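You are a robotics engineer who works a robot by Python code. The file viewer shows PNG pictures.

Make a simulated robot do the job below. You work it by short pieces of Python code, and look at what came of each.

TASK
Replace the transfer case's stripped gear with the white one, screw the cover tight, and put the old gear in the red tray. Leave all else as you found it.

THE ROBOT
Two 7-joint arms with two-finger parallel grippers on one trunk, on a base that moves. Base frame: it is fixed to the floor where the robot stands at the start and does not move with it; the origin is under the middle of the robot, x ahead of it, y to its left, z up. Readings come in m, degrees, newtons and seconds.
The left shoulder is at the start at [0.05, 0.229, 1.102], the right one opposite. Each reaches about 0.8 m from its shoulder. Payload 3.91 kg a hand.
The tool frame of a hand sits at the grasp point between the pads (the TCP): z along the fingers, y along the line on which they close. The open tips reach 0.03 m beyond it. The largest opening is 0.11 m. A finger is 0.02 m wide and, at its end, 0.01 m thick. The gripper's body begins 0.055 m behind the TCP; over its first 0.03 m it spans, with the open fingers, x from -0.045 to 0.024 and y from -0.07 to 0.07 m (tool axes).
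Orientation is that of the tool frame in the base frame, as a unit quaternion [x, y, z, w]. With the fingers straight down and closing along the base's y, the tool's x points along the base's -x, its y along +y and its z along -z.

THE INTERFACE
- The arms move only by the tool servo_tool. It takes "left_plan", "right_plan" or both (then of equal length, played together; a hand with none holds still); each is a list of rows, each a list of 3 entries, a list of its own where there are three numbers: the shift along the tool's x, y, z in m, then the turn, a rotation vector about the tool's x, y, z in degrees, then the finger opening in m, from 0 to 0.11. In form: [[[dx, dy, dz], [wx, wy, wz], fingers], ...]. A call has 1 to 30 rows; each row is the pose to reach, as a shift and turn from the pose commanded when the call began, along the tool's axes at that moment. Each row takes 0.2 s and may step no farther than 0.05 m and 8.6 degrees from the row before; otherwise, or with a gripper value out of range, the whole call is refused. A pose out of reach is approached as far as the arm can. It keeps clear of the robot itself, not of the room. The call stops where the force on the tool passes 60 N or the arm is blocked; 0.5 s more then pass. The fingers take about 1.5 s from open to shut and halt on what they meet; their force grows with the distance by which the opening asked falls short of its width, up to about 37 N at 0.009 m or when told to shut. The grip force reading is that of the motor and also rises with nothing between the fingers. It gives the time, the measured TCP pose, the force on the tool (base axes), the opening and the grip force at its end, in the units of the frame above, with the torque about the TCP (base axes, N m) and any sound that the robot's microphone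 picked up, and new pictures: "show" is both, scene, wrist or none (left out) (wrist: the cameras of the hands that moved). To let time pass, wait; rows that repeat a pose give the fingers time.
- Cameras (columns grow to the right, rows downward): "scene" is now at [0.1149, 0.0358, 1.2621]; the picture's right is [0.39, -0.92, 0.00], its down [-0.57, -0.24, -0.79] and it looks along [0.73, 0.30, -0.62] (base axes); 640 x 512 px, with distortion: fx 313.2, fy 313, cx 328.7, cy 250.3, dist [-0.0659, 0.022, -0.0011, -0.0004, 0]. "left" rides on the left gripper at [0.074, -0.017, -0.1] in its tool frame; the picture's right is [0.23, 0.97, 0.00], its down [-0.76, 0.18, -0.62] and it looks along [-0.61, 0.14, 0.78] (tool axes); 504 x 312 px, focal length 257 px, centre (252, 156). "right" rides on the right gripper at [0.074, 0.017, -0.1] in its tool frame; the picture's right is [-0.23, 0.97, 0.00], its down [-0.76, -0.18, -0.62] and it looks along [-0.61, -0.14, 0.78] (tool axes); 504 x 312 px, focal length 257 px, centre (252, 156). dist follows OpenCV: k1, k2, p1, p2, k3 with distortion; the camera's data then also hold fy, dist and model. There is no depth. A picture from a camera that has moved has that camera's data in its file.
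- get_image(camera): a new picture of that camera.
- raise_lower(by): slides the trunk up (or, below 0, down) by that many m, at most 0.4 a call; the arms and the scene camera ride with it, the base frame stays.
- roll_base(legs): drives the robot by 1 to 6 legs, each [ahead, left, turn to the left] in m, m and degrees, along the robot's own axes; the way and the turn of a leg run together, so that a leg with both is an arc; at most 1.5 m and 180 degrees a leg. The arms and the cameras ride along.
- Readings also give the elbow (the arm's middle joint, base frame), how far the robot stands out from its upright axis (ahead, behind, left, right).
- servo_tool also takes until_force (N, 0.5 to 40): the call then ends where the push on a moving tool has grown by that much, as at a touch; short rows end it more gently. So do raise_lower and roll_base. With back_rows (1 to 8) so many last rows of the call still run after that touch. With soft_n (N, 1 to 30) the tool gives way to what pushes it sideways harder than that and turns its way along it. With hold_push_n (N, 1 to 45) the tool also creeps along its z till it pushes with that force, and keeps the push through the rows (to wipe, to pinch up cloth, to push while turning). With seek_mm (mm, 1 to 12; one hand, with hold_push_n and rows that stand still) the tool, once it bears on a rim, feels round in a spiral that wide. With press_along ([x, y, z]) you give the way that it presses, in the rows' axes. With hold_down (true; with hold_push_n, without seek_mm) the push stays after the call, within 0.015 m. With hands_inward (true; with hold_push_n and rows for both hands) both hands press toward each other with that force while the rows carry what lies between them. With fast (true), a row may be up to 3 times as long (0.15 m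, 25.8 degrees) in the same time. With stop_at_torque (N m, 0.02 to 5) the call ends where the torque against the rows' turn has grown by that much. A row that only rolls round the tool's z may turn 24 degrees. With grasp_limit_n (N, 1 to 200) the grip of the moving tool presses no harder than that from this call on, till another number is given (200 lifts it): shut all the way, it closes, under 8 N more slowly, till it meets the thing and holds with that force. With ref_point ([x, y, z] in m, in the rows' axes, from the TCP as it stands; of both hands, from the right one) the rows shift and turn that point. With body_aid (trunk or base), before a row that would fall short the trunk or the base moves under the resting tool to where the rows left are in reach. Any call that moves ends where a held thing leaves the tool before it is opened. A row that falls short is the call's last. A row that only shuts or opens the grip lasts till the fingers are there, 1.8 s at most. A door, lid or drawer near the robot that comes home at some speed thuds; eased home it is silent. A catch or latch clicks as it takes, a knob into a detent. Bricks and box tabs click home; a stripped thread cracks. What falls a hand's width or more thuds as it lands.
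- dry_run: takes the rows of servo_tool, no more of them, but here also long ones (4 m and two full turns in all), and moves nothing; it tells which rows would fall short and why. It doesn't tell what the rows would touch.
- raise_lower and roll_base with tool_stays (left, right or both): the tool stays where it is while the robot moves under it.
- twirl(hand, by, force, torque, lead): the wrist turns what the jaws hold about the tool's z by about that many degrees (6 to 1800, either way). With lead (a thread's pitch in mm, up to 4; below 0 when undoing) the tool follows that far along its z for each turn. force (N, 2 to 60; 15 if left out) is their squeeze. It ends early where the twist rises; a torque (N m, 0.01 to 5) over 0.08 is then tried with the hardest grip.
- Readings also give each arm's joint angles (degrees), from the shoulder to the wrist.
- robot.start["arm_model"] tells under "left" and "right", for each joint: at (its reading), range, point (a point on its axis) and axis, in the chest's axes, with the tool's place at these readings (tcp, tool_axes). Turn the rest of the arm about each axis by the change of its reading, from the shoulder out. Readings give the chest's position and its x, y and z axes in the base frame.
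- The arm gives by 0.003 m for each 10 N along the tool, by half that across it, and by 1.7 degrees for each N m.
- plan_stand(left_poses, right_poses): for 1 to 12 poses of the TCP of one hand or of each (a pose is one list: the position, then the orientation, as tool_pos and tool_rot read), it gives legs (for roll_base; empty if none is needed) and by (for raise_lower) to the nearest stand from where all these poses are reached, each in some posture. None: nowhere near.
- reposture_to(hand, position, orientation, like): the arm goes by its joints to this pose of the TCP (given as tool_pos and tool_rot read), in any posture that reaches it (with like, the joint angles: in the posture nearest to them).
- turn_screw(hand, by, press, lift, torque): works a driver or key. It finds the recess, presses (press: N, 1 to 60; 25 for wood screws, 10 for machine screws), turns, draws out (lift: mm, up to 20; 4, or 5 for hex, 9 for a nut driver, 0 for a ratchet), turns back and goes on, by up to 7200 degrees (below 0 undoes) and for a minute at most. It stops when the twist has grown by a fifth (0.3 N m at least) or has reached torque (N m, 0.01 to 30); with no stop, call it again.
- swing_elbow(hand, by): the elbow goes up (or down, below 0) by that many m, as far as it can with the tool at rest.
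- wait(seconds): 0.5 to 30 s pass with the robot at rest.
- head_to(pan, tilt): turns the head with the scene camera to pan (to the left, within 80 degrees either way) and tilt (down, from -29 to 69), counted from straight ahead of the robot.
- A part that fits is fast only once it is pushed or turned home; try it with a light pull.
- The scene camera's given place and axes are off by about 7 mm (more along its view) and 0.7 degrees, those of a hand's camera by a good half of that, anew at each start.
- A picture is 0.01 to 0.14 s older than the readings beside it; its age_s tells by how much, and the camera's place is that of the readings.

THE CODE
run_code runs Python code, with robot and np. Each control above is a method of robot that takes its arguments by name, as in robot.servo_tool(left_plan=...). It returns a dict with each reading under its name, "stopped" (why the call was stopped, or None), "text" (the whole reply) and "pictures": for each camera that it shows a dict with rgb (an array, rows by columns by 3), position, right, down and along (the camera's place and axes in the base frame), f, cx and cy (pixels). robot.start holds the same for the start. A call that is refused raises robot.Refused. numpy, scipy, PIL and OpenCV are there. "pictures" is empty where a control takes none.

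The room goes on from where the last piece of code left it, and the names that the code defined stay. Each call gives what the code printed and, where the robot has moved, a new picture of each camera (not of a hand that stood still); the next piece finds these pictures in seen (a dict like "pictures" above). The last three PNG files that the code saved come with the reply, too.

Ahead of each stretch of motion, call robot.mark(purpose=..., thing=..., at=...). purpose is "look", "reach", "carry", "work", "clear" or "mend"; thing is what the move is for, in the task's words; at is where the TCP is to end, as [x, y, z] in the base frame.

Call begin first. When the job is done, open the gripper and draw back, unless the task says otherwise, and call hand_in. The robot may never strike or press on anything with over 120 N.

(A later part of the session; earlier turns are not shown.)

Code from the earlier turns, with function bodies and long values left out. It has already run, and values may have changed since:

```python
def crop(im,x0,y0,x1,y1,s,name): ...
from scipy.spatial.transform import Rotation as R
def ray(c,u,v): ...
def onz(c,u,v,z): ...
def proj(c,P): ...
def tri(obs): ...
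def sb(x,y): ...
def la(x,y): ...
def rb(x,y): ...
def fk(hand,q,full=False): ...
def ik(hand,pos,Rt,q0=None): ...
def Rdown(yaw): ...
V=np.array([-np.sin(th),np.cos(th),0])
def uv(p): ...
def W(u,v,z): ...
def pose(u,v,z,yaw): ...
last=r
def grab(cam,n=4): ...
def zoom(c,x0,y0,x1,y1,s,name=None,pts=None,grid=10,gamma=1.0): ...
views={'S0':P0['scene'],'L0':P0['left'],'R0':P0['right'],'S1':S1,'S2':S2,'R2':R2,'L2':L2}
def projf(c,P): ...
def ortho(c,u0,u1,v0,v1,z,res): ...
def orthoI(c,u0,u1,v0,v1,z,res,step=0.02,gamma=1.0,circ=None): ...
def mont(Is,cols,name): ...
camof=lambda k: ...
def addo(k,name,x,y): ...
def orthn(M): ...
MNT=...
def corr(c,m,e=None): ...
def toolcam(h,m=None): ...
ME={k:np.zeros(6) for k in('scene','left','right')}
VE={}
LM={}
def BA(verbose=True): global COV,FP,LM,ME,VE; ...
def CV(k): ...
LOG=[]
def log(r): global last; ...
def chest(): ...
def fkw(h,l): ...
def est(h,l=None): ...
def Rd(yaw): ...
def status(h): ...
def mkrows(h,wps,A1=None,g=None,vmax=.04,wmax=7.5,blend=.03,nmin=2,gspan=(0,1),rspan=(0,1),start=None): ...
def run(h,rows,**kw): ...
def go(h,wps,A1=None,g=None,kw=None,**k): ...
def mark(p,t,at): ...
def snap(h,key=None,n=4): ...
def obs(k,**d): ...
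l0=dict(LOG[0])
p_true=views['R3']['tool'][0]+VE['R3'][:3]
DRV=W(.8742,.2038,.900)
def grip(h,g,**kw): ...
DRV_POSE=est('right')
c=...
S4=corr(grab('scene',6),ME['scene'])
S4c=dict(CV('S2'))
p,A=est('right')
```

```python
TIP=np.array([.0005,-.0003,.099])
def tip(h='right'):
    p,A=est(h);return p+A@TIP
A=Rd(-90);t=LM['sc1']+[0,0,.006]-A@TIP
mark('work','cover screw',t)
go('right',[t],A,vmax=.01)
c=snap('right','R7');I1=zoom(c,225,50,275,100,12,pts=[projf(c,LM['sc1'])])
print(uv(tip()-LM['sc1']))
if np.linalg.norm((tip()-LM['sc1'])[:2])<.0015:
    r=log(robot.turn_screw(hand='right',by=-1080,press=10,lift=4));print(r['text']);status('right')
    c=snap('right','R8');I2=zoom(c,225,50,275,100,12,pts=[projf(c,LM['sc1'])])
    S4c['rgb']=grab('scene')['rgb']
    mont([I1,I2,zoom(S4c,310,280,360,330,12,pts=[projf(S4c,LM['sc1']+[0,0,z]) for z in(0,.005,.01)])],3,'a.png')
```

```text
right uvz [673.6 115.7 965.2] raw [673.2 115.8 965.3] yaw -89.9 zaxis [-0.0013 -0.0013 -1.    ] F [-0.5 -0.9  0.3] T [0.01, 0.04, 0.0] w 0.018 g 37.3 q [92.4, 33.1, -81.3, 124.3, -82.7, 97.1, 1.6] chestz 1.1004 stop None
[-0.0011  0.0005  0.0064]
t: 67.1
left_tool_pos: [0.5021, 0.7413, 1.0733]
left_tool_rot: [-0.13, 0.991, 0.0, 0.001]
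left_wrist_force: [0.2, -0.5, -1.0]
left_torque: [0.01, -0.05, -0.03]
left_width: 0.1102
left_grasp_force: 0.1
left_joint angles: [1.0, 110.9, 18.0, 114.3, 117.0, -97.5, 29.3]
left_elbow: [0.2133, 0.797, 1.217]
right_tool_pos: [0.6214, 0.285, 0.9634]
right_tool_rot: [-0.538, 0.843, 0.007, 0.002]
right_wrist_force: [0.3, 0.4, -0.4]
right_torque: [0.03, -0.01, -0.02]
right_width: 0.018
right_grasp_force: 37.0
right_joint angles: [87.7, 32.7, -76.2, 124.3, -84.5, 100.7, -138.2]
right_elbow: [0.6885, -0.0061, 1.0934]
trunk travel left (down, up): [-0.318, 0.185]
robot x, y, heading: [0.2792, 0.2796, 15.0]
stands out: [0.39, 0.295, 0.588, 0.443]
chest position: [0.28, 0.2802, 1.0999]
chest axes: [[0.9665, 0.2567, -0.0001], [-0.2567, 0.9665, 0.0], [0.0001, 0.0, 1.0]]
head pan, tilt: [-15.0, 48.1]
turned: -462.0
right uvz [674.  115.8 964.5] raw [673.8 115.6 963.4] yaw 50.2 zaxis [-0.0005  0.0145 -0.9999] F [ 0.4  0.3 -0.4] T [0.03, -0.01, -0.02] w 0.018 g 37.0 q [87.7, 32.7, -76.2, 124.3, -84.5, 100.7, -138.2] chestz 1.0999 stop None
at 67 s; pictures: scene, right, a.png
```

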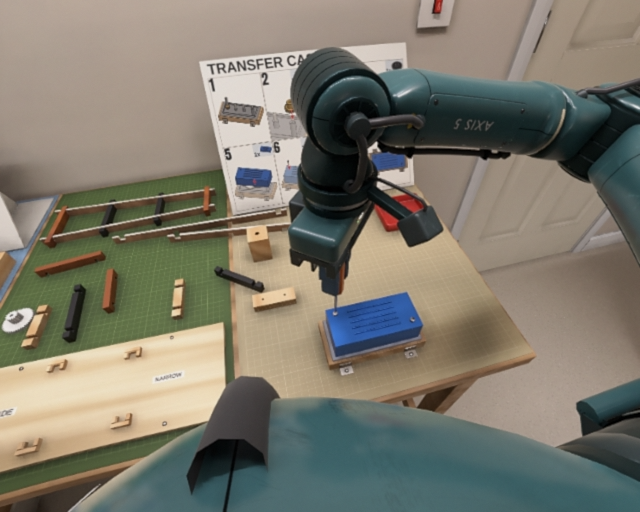

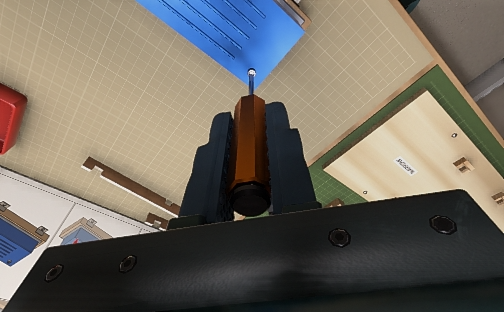

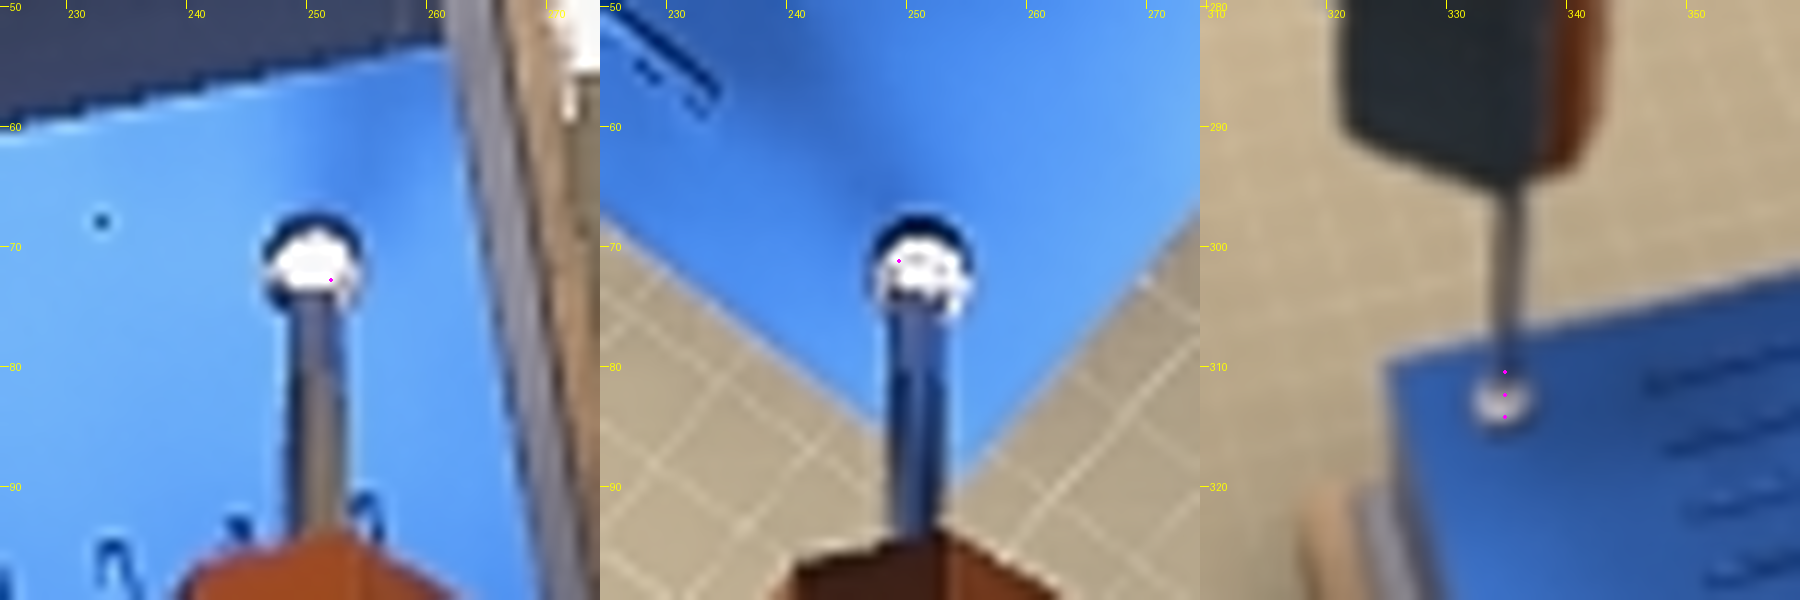

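```python
import datetime
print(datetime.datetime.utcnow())
TK='trunk travel left (down, up)'
def chest(l=None):
    l=l or last
    tz=lambda m:np.array([0,0,-(m[TK][0]+m[TK][1])/2])
    return np.mean([np.array(m['chest position'])-tz(m) for m in LOG],0)+tz(l),orthn(np.mean([np.array(m['chest axes']).T for m in LOG],0))
def fkw(h,l):
    cp,cA=chest(l);p,A=fk(h,l[h+'_joint angles']);return cp+cA@p,cA@A
def scene(n=4):
    c=dict(CV('S2'));c['rgb']=grab('scene',n)['rgb'];c['position']=c['position']+chest()[0]-chest(LOG[1])[0];return c
def screwlook(n,key,name='a.png'):
    c=snap('right',key);s=scene();q=projf(s,LM[n]).astype(int)
    mont([zoom(c,225,45,275,95,14,pts=[projf(c,LM[n])]),zoom(s,q[0]-25,q[1]-30,q[0]+25,q[1]+20,14,pts=[projf(s,LM[n]+[0,0,z]+V*.008) for z in(0,.005,.01)])],2,name)
    print('tip-screw',np.round(uv(tip()-LM[n])*1000,1))
def ts(by,**k):
    r=log(robot.turn_screw(hand='right',by=by,**k));print(r['t'],r['text'].split('head pan, tilt')[1],r['stopped']);status('right');return r
print('tip-screw',np.round(uv(tip()-LM['sc1'])*1000,1))
ts(-1080,press=10,lift=4)
screwlook('sc1','R9');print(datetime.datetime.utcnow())
```

```text
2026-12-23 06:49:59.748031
tip-screw [-0.3  1.1  4.4]
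116.5 : [-15.0, 48.1]
turned: -971.0 None
right uvz [673.1 115.3 966.4] raw [673.5 114.3 964.1] yaw 30.2 zaxis [ 0.013   0.0086 -0.9999] F [-0.4 -1.  -0.4] T [0.0, -0.02, -0.02] w 0.018 g 36.9 q [88.7, 32.4, -75.8, 124.6, -83.9, 101.3, -117.6] chestz 1.0931 stop None
tip-screw [-0.1  0.1  7.6]
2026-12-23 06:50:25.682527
at 117 s; pictures: scene, right, a.png
```

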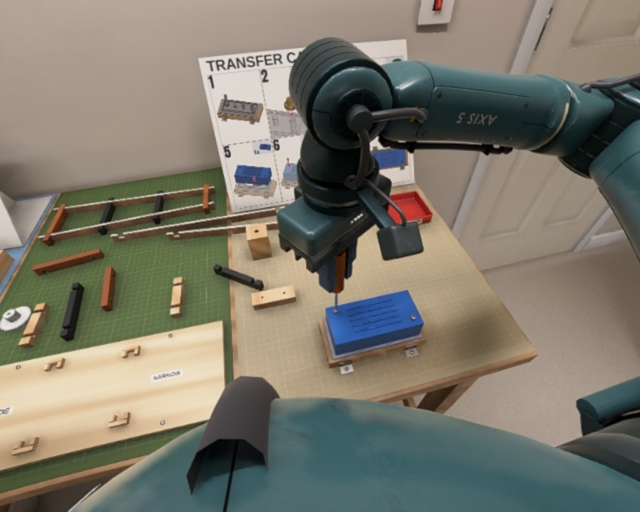

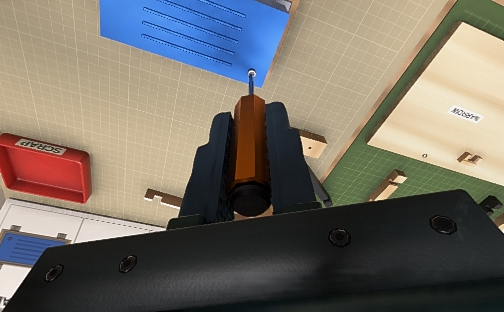

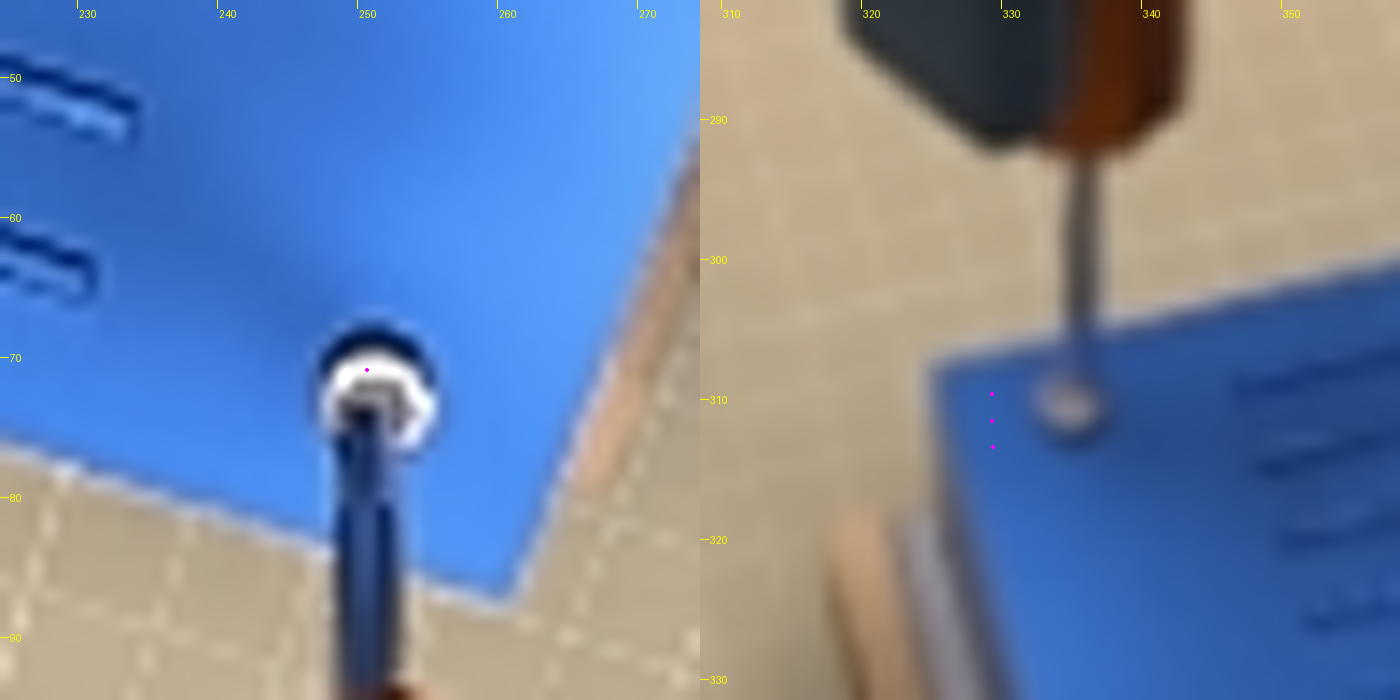

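```python
for l in LOG:
    p,A=fk('right',l['right_joint angles']);pl,Al=fk('left',l['left_joint angles'])
    print(l['t'],l[TK],l['chest position'],'R z-fk %.4f'%(l['right_tool_pos'][2]-p[2]),'L z-fk %.4f'%(l['left_tool_pos'][2]-pl[2]),'Lfk %.4f'%pl[2],l['robot x, y, heading'])
print(seen['scene']['position'])
```

```text
4.3 [-0.322, 0.181] [0.2792, 0.2797, 1.1019] R z-fk 1.1021 L z-fk 1.1015 Lfk -0.0283 [0.2793, 0.2797, 15.0]
4.3 [-0.322, 0.181] [0.2812, 0.2806, 1.1009] R z-fk 1.1014 L z-fk 1.1014 Lfk -0.0283 [0.2793, 0.2797, 15.0]
5.8 [-0.322, 0.181] [0.2812, 0.2807, 1.1004] R z-fk 1.1016 L z-fk 1.1009 Lfk -0.0278 [0.2793, 0.2796, 15.0]
7.2 [-0.322, 0.181] [0.2812, 0.2806, 1.1004] R z-fk 1.1012 L z-fk 1.1009 Lfk -0.0278 [0.2793, 0.2797, 15.0]
7.9 [-0.322, 0.181] [0.2812, 0.2807, 1.1004] R z-fk 1.1011 L z-fk 1.1009 Lfk -0.0278 [0.2793, 0.2797, 15.0]
12.2 [-0.322, 0.181] [0.2811, 0.2806, 1.1004] R z-fk 1.1011 L z-fk 1.1009 Lfk -0.0278 [0.2793, 0.2797, 15.0]
12.9 [-0.322, 0.181] [0.2812, 0.2807, 1.1004] R z-fk 1.1013 L z-fk 1.1009 Lfk -0.0278 [0.2793, 0.2796, 15.0]
67.1 [-0.318, 0.185] [0.28, 0.2802, 1.0999] R z-fk 1.0981 L z-fk 1.0982 Lfk -0.0249 [0.2792, 0.2796, 15.0]
116.5 [-0.316, 0.187] [0.2803, 0.2811, 1.0931] R z-fk 1.0921 L z-fk 1.0928 Lfk -0.0195 [0.2793, 0.2796, 15.0]
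[0.3929 0.288  1.2381]
at 117 s; pictures: none, as the robot has not moved
```

```python
OTH={'left':'right','right':'left'}
def chest(l=None,h=None):
    l=l or last
    cp=np.array([0.2800,0.2802,0.]);hs=[OTH[h]] if h else ['left','right']
    cp[2]=np.mean([l[o+'_tool_pos'][2]-fk(o,l[o+'_joint angles'])[0][2] for o in hs])
    return cp,R.from_euler('z',14.88,degrees=True).as_matrix()
_fc={}
def fkw(h,l):
    key=(h,l['t'],tuple(l[h+'_joint angles']),tuple(l[h+'_tool_pos']))
    if key not in _fc:
        cp,cA=chest(l,h);p,A=fk(h,l[h+'_joint angles']);_fc[key]=(cp+cA@p,cA@A)
    return _fc[key]
def reest(k):
    c=views[k];h=camof(k);p,A=est(h,c['log']);mp,mA=MNT[h];B=A@mA;c['position']=p+A@mp;c['tool']=(p,A)
for k in('R3','R4','R5','R6','R7','R8','R9'): reest(k);print(k,np.round(uv(views[k]['tool'][0])*1000,1),np.round((views[k]['position']-views[k]['rawpos'])*1000,1))
mont([orthoI(CV(k),.625,.69,.07,.135,.856,.0001,.005) for k in('R6','R7','R8','R9')],2,'a.png')
```

```text
R3 [872.9 202.6 974.3] [-2.3  1.2  1.1]
R4 [873.8 204.4 900.7] [-1.2  0.5  0.6]
R5 [873.8 204.4 900.7] [-1.3  0.5  0.7]
R6 [675.1 115.9 980.8] [-0.5  1.1 -0.1]
R7 [673.6 115.6 965.1] [-1.4  1.1 -1.5]
R8 [674.3 115.2 963.2] [-2.  -1.  -0.2]
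R9 [673.1 115.3 964.6] [-0.6 -0.5 -1.1]
at 117 s; pictures: a.png
```

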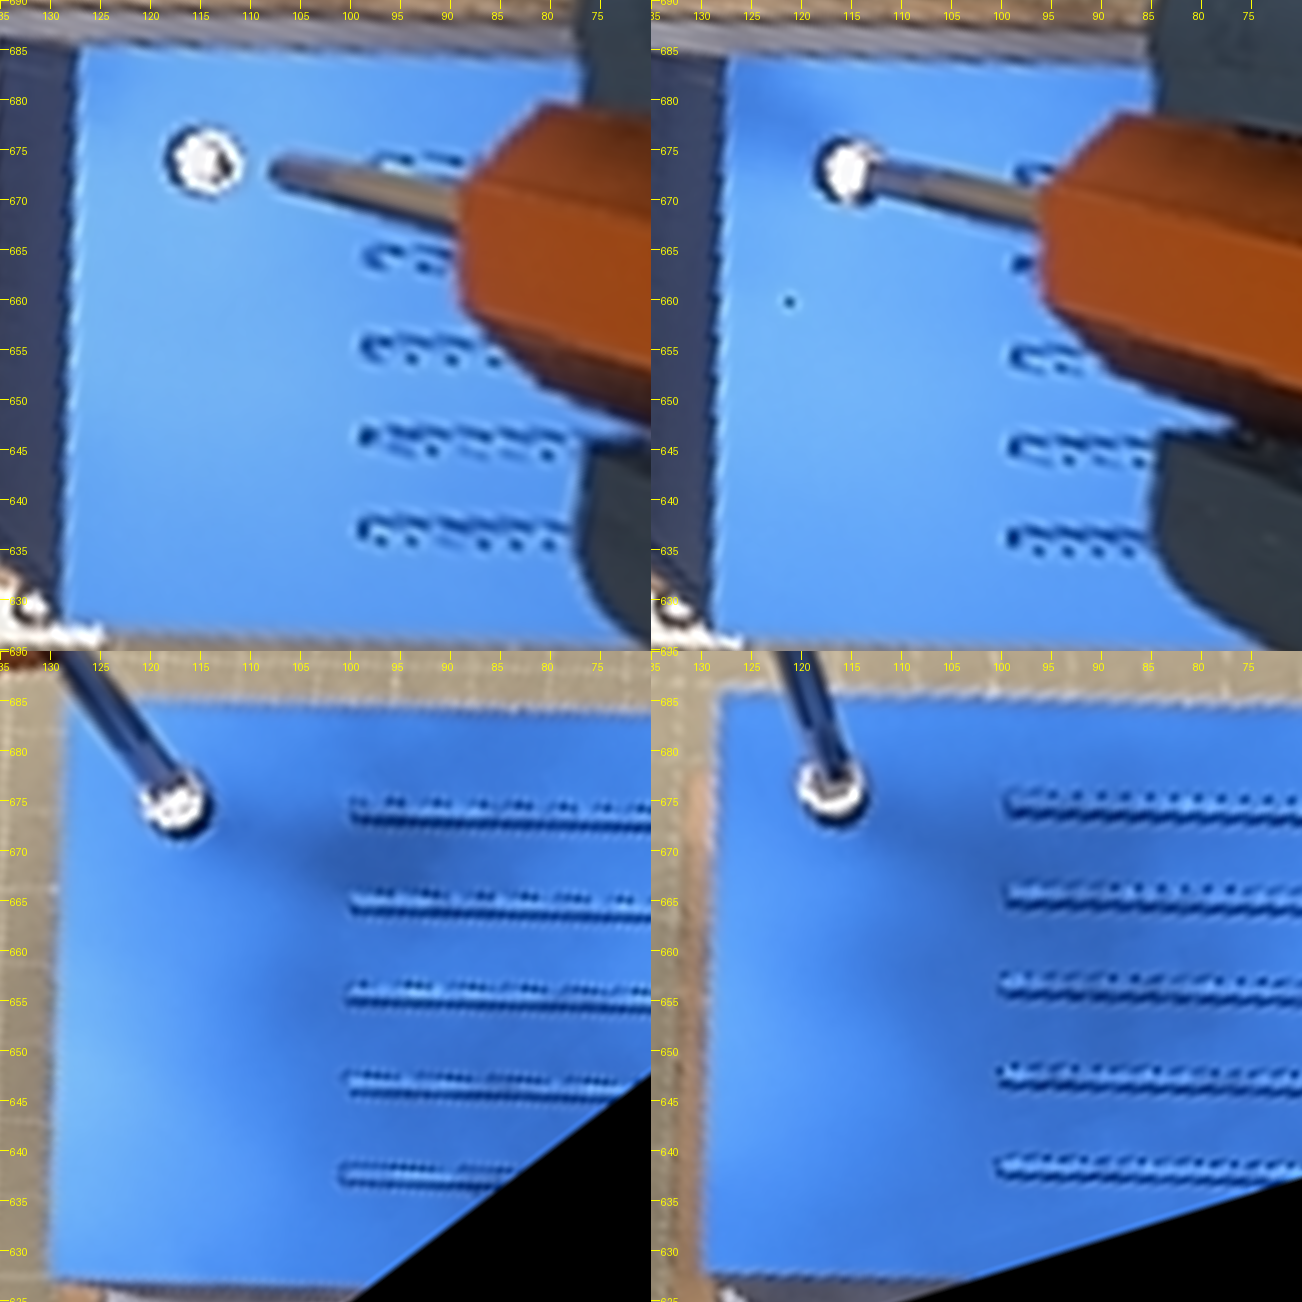

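```python
def yawof(A):
    x=uv(-A[:,0]);return np.degrees(np.arctan2(x[1],x[0]))
def straighten(dz=0.):
    p,A=est('right');A1=Rd(yawof(A));go('right',[tip()+[0,0,dz]-A1@TIP],A1)
straighten(.001)
ts(-1080,press=10,lift=4)
screwlook('sc1','R10')
mont([orthoI(corr(views[k],ME['right']),.655,.695,.09,.135,.856,.00007,.005) for k in('R9','R10')],2,'b.png')
```

```text
right uvz [673.2 117.  966.1] raw [672.3 116.6 964.9] yaw 30.3 zaxis [ 0.0026  0.0023 -1.    ] F [-0.2  0.6 -0.4] T [0.0, -0.02, 0.0] w 0.018 g 37.1 q [84.1, 31.1, -72.8, 124.2, -86.4, 104.4, -117.5] chestz 1.1029 stop None
171.4 : [-15.0, 48.1]
turned: -241.0
stopped: the driver slides in the grip the driver slides in the grip
right uvz [672.6 116.4 958.9] raw [672.4 116.  957.9] yaw -140.5 zaxis [-0.0063 -0.015  -0.9999] F [-0.3 -0.7 -0.3] T [-0.03, -0.04, -0.02] w 0.019 g 37.1 q [95.0, 32.7, -84.7, 124.0, -81.7, 95.0, 52.3] chestz 1.0969 stop the driver slides in the grip
tip-screw [-2.  -0.1  0. ]
at 172 s; pictures: scene, right, a.png, b.png
```

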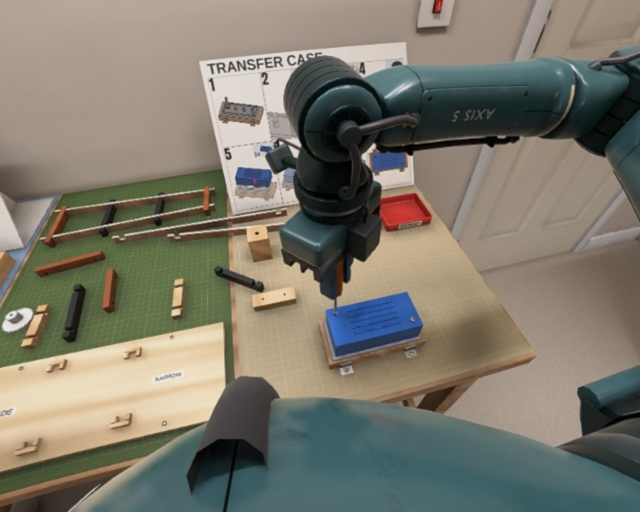

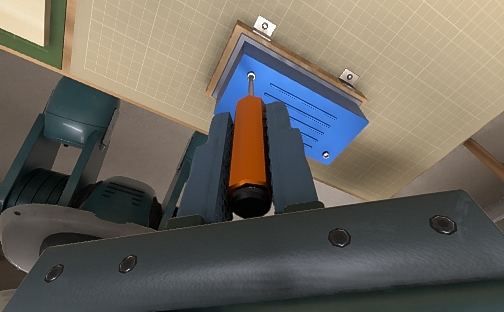

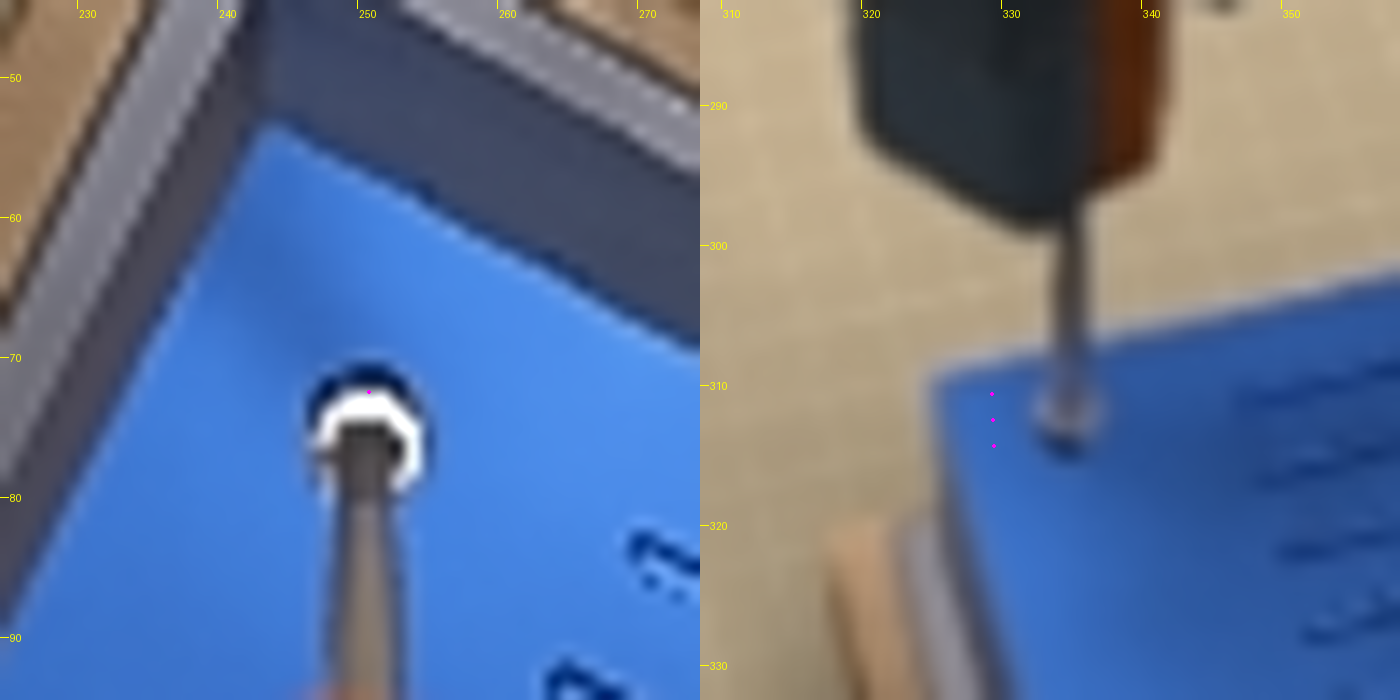

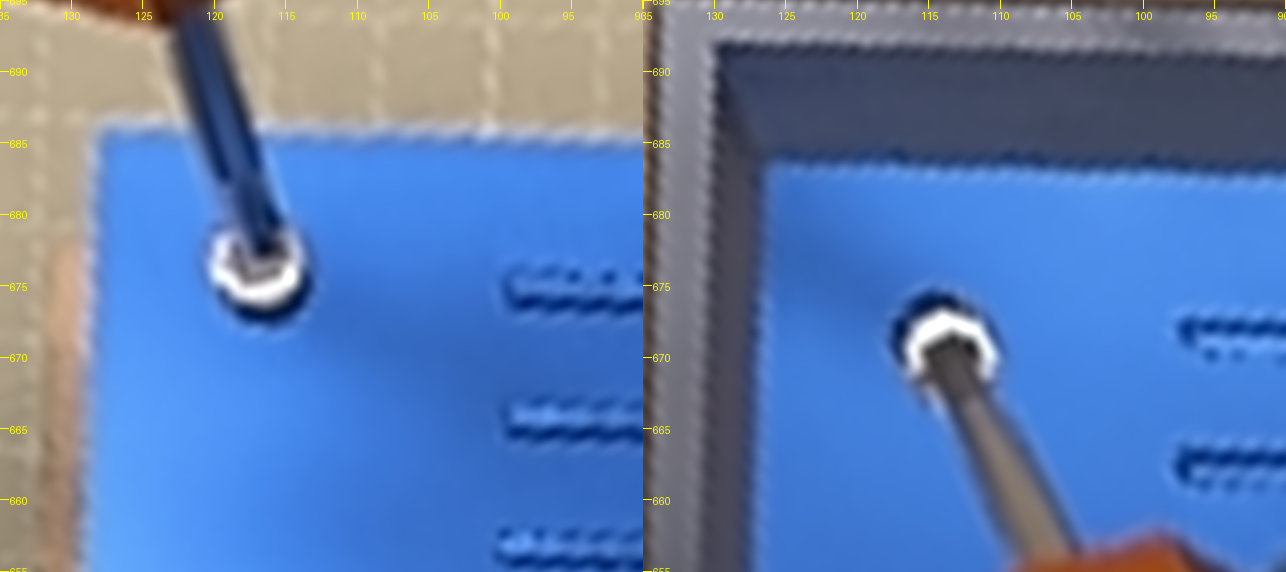

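```python
print(last['text'])
tc=toolcam('right')
mont([zoom(views[k],210,60,295,225,6,pts=[projf(tc,np.array([0,0,z])) for z in(-.029,.047,.099)],gamma=.7) for k in('R6','R9','R10')],3,'a.png')
c=corr(views['R10'],ME['right'])
orthoI(c,.61,.72,-.015,.145,.856,.00012,.005).save('b.png')
s=scene(12)
mont([orthoI(s,.615,.695,-.005,.135,.856,.00012,.005),orthoI(CV('S2'),.615,.695,-.005,.135,.856,.00012,.005)],1,'c.png')
```

```text
t: 171.4
left_tool_pos: [0.5046, 0.7407, 1.074]
left_tool_rot: [-0.13, 0.991, 0.0, 0.001]
left_wrist_force: [0.3, 0.2, 0.2]
left_torque: [0.03, -0.03, -0.01]
left_width: 0.1102
left_grasp_force: 0.0
left_joint angles: [0.9, 110.8, 18.2, 114.3, 117.0, -97.6, 29.3]
left_elbow: [0.2117, 0.7979, 1.2141]
right_tool_pos: [0.62, 0.285, 0.9579]
right_tool_rot: [0.889, 0.458, -0.004, 0.007]
right_wrist_force: [-0.1, -0.8, -0.3]
right_torque: [-0.03, -0.04, -0.02]
right_width: 0.019
right_grasp_force: 37.1
right_joint angles: [95.0, 32.7, -84.7, 124.0, -81.7, 95.0, 52.3]
right_elbow: [0.689, -0.0046, 1.1243]
trunk travel left (down, up): [-0.318, 0.185]
robot x, y, heading: [0.2793, 0.2796, 15.0]
stands out: [0.424, 0.295, 0.587, 0.439]
chest position: [0.2803, 0.2797, 1.0969]
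chest axes: [[0.9665, 0.2568, 0.0], [-0.2568, 0.9665, 0.0001], [0.0, -0.0001, 1.0]]
head pan, tilt: [-15.0, 48.1]
turned: -241.0
stopped: the driver slides in the grip
at 172 s; pictures: a.png, b.png, c.png
```

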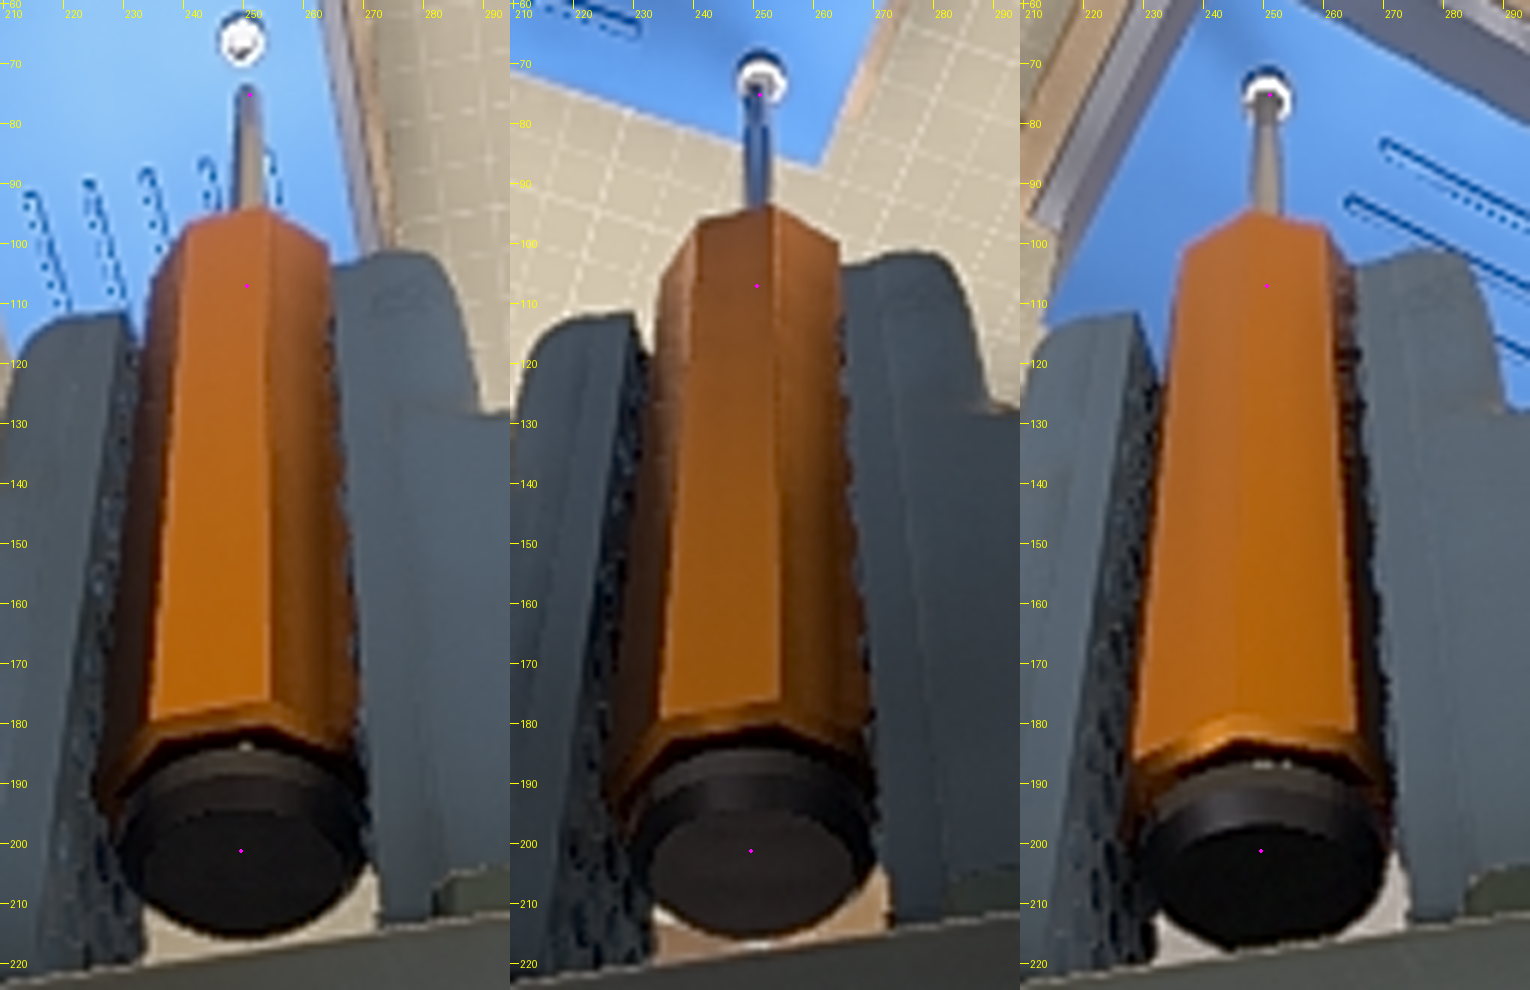

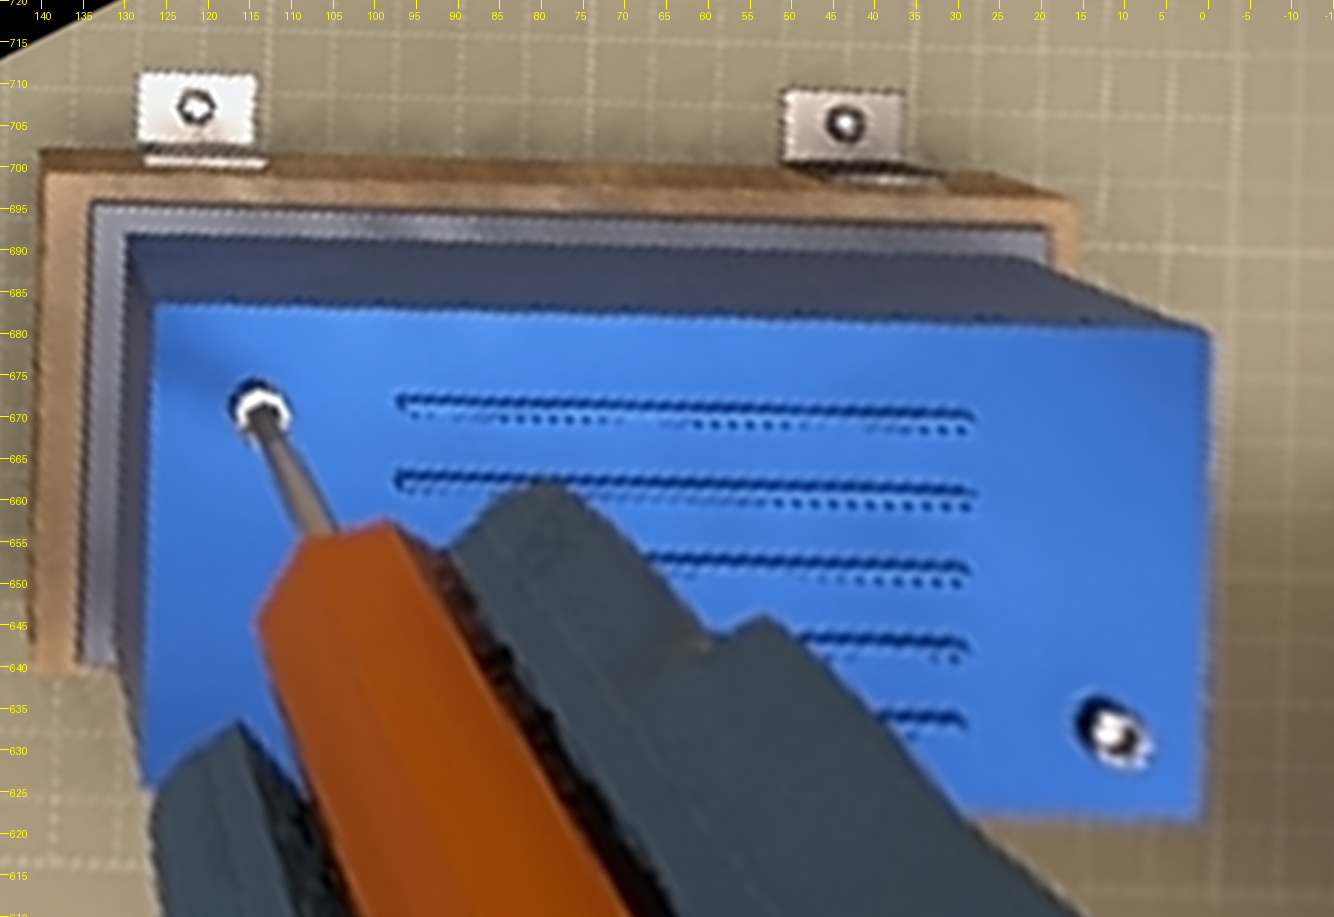

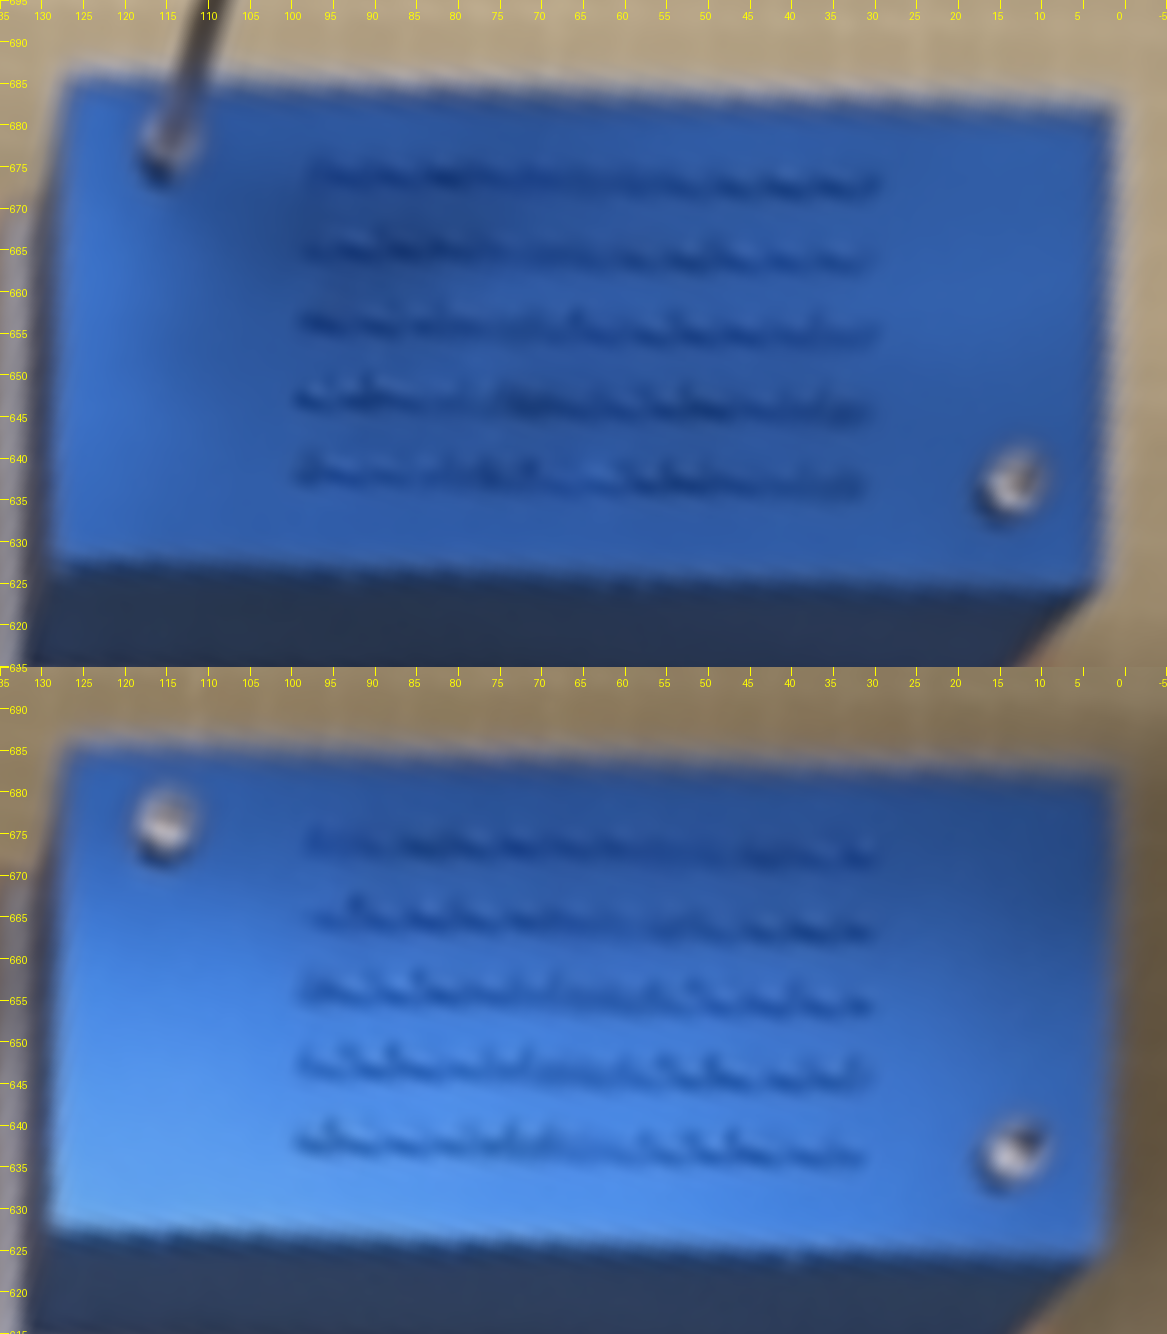

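```python
TIP=np.array([.0005,-.0003,.098])
mark('work','cover screw',est('right')[0])
rows=[[[0,0,0],[0,0,0],0.]]*2+[[[0,0,0],[0,0,-5.*k],0.] for k in range(1,13)]
r=run('right',rows,hold_push_n=5,stop_at_torque=0.25);print(r['text'].split('head pan, tilt')[1])
screwlook('sc1','R11')
mont([zoom(views[k],210,60,295,225,5,pts=[projf(tc,np.array([0,0,z])) for z in(-.029,.047,.099)],gamma=.7) for k in('R10','R11')],3,'b.png')
```

```text
right uvz [673.1 116.6 958.8] raw [673.1 116.  959.2] yaw -106.7 zaxis [-0.0045 -0.0103 -0.9999] F [-0.3  0.7  0.4] T [-0.06, 0.03, 0.0] w 0.018 g 36.9 q [93.0, 32.6, -82.8, 124.0, -82.7, 96.4, 18.6] chestz 1.097 stop stopped in row 11 (right hand): the torque grew by the amount asked; the commanded pose is now the measured one
: [-15.0, 48.1]
stopped in row 11 (right hand): the torque grew by the amount asked; the commanded pose is now the measured one
tip-screw [-1.6  0.6  1. ]
at 174 s; pictures: scene, right, a.png, b.png
```

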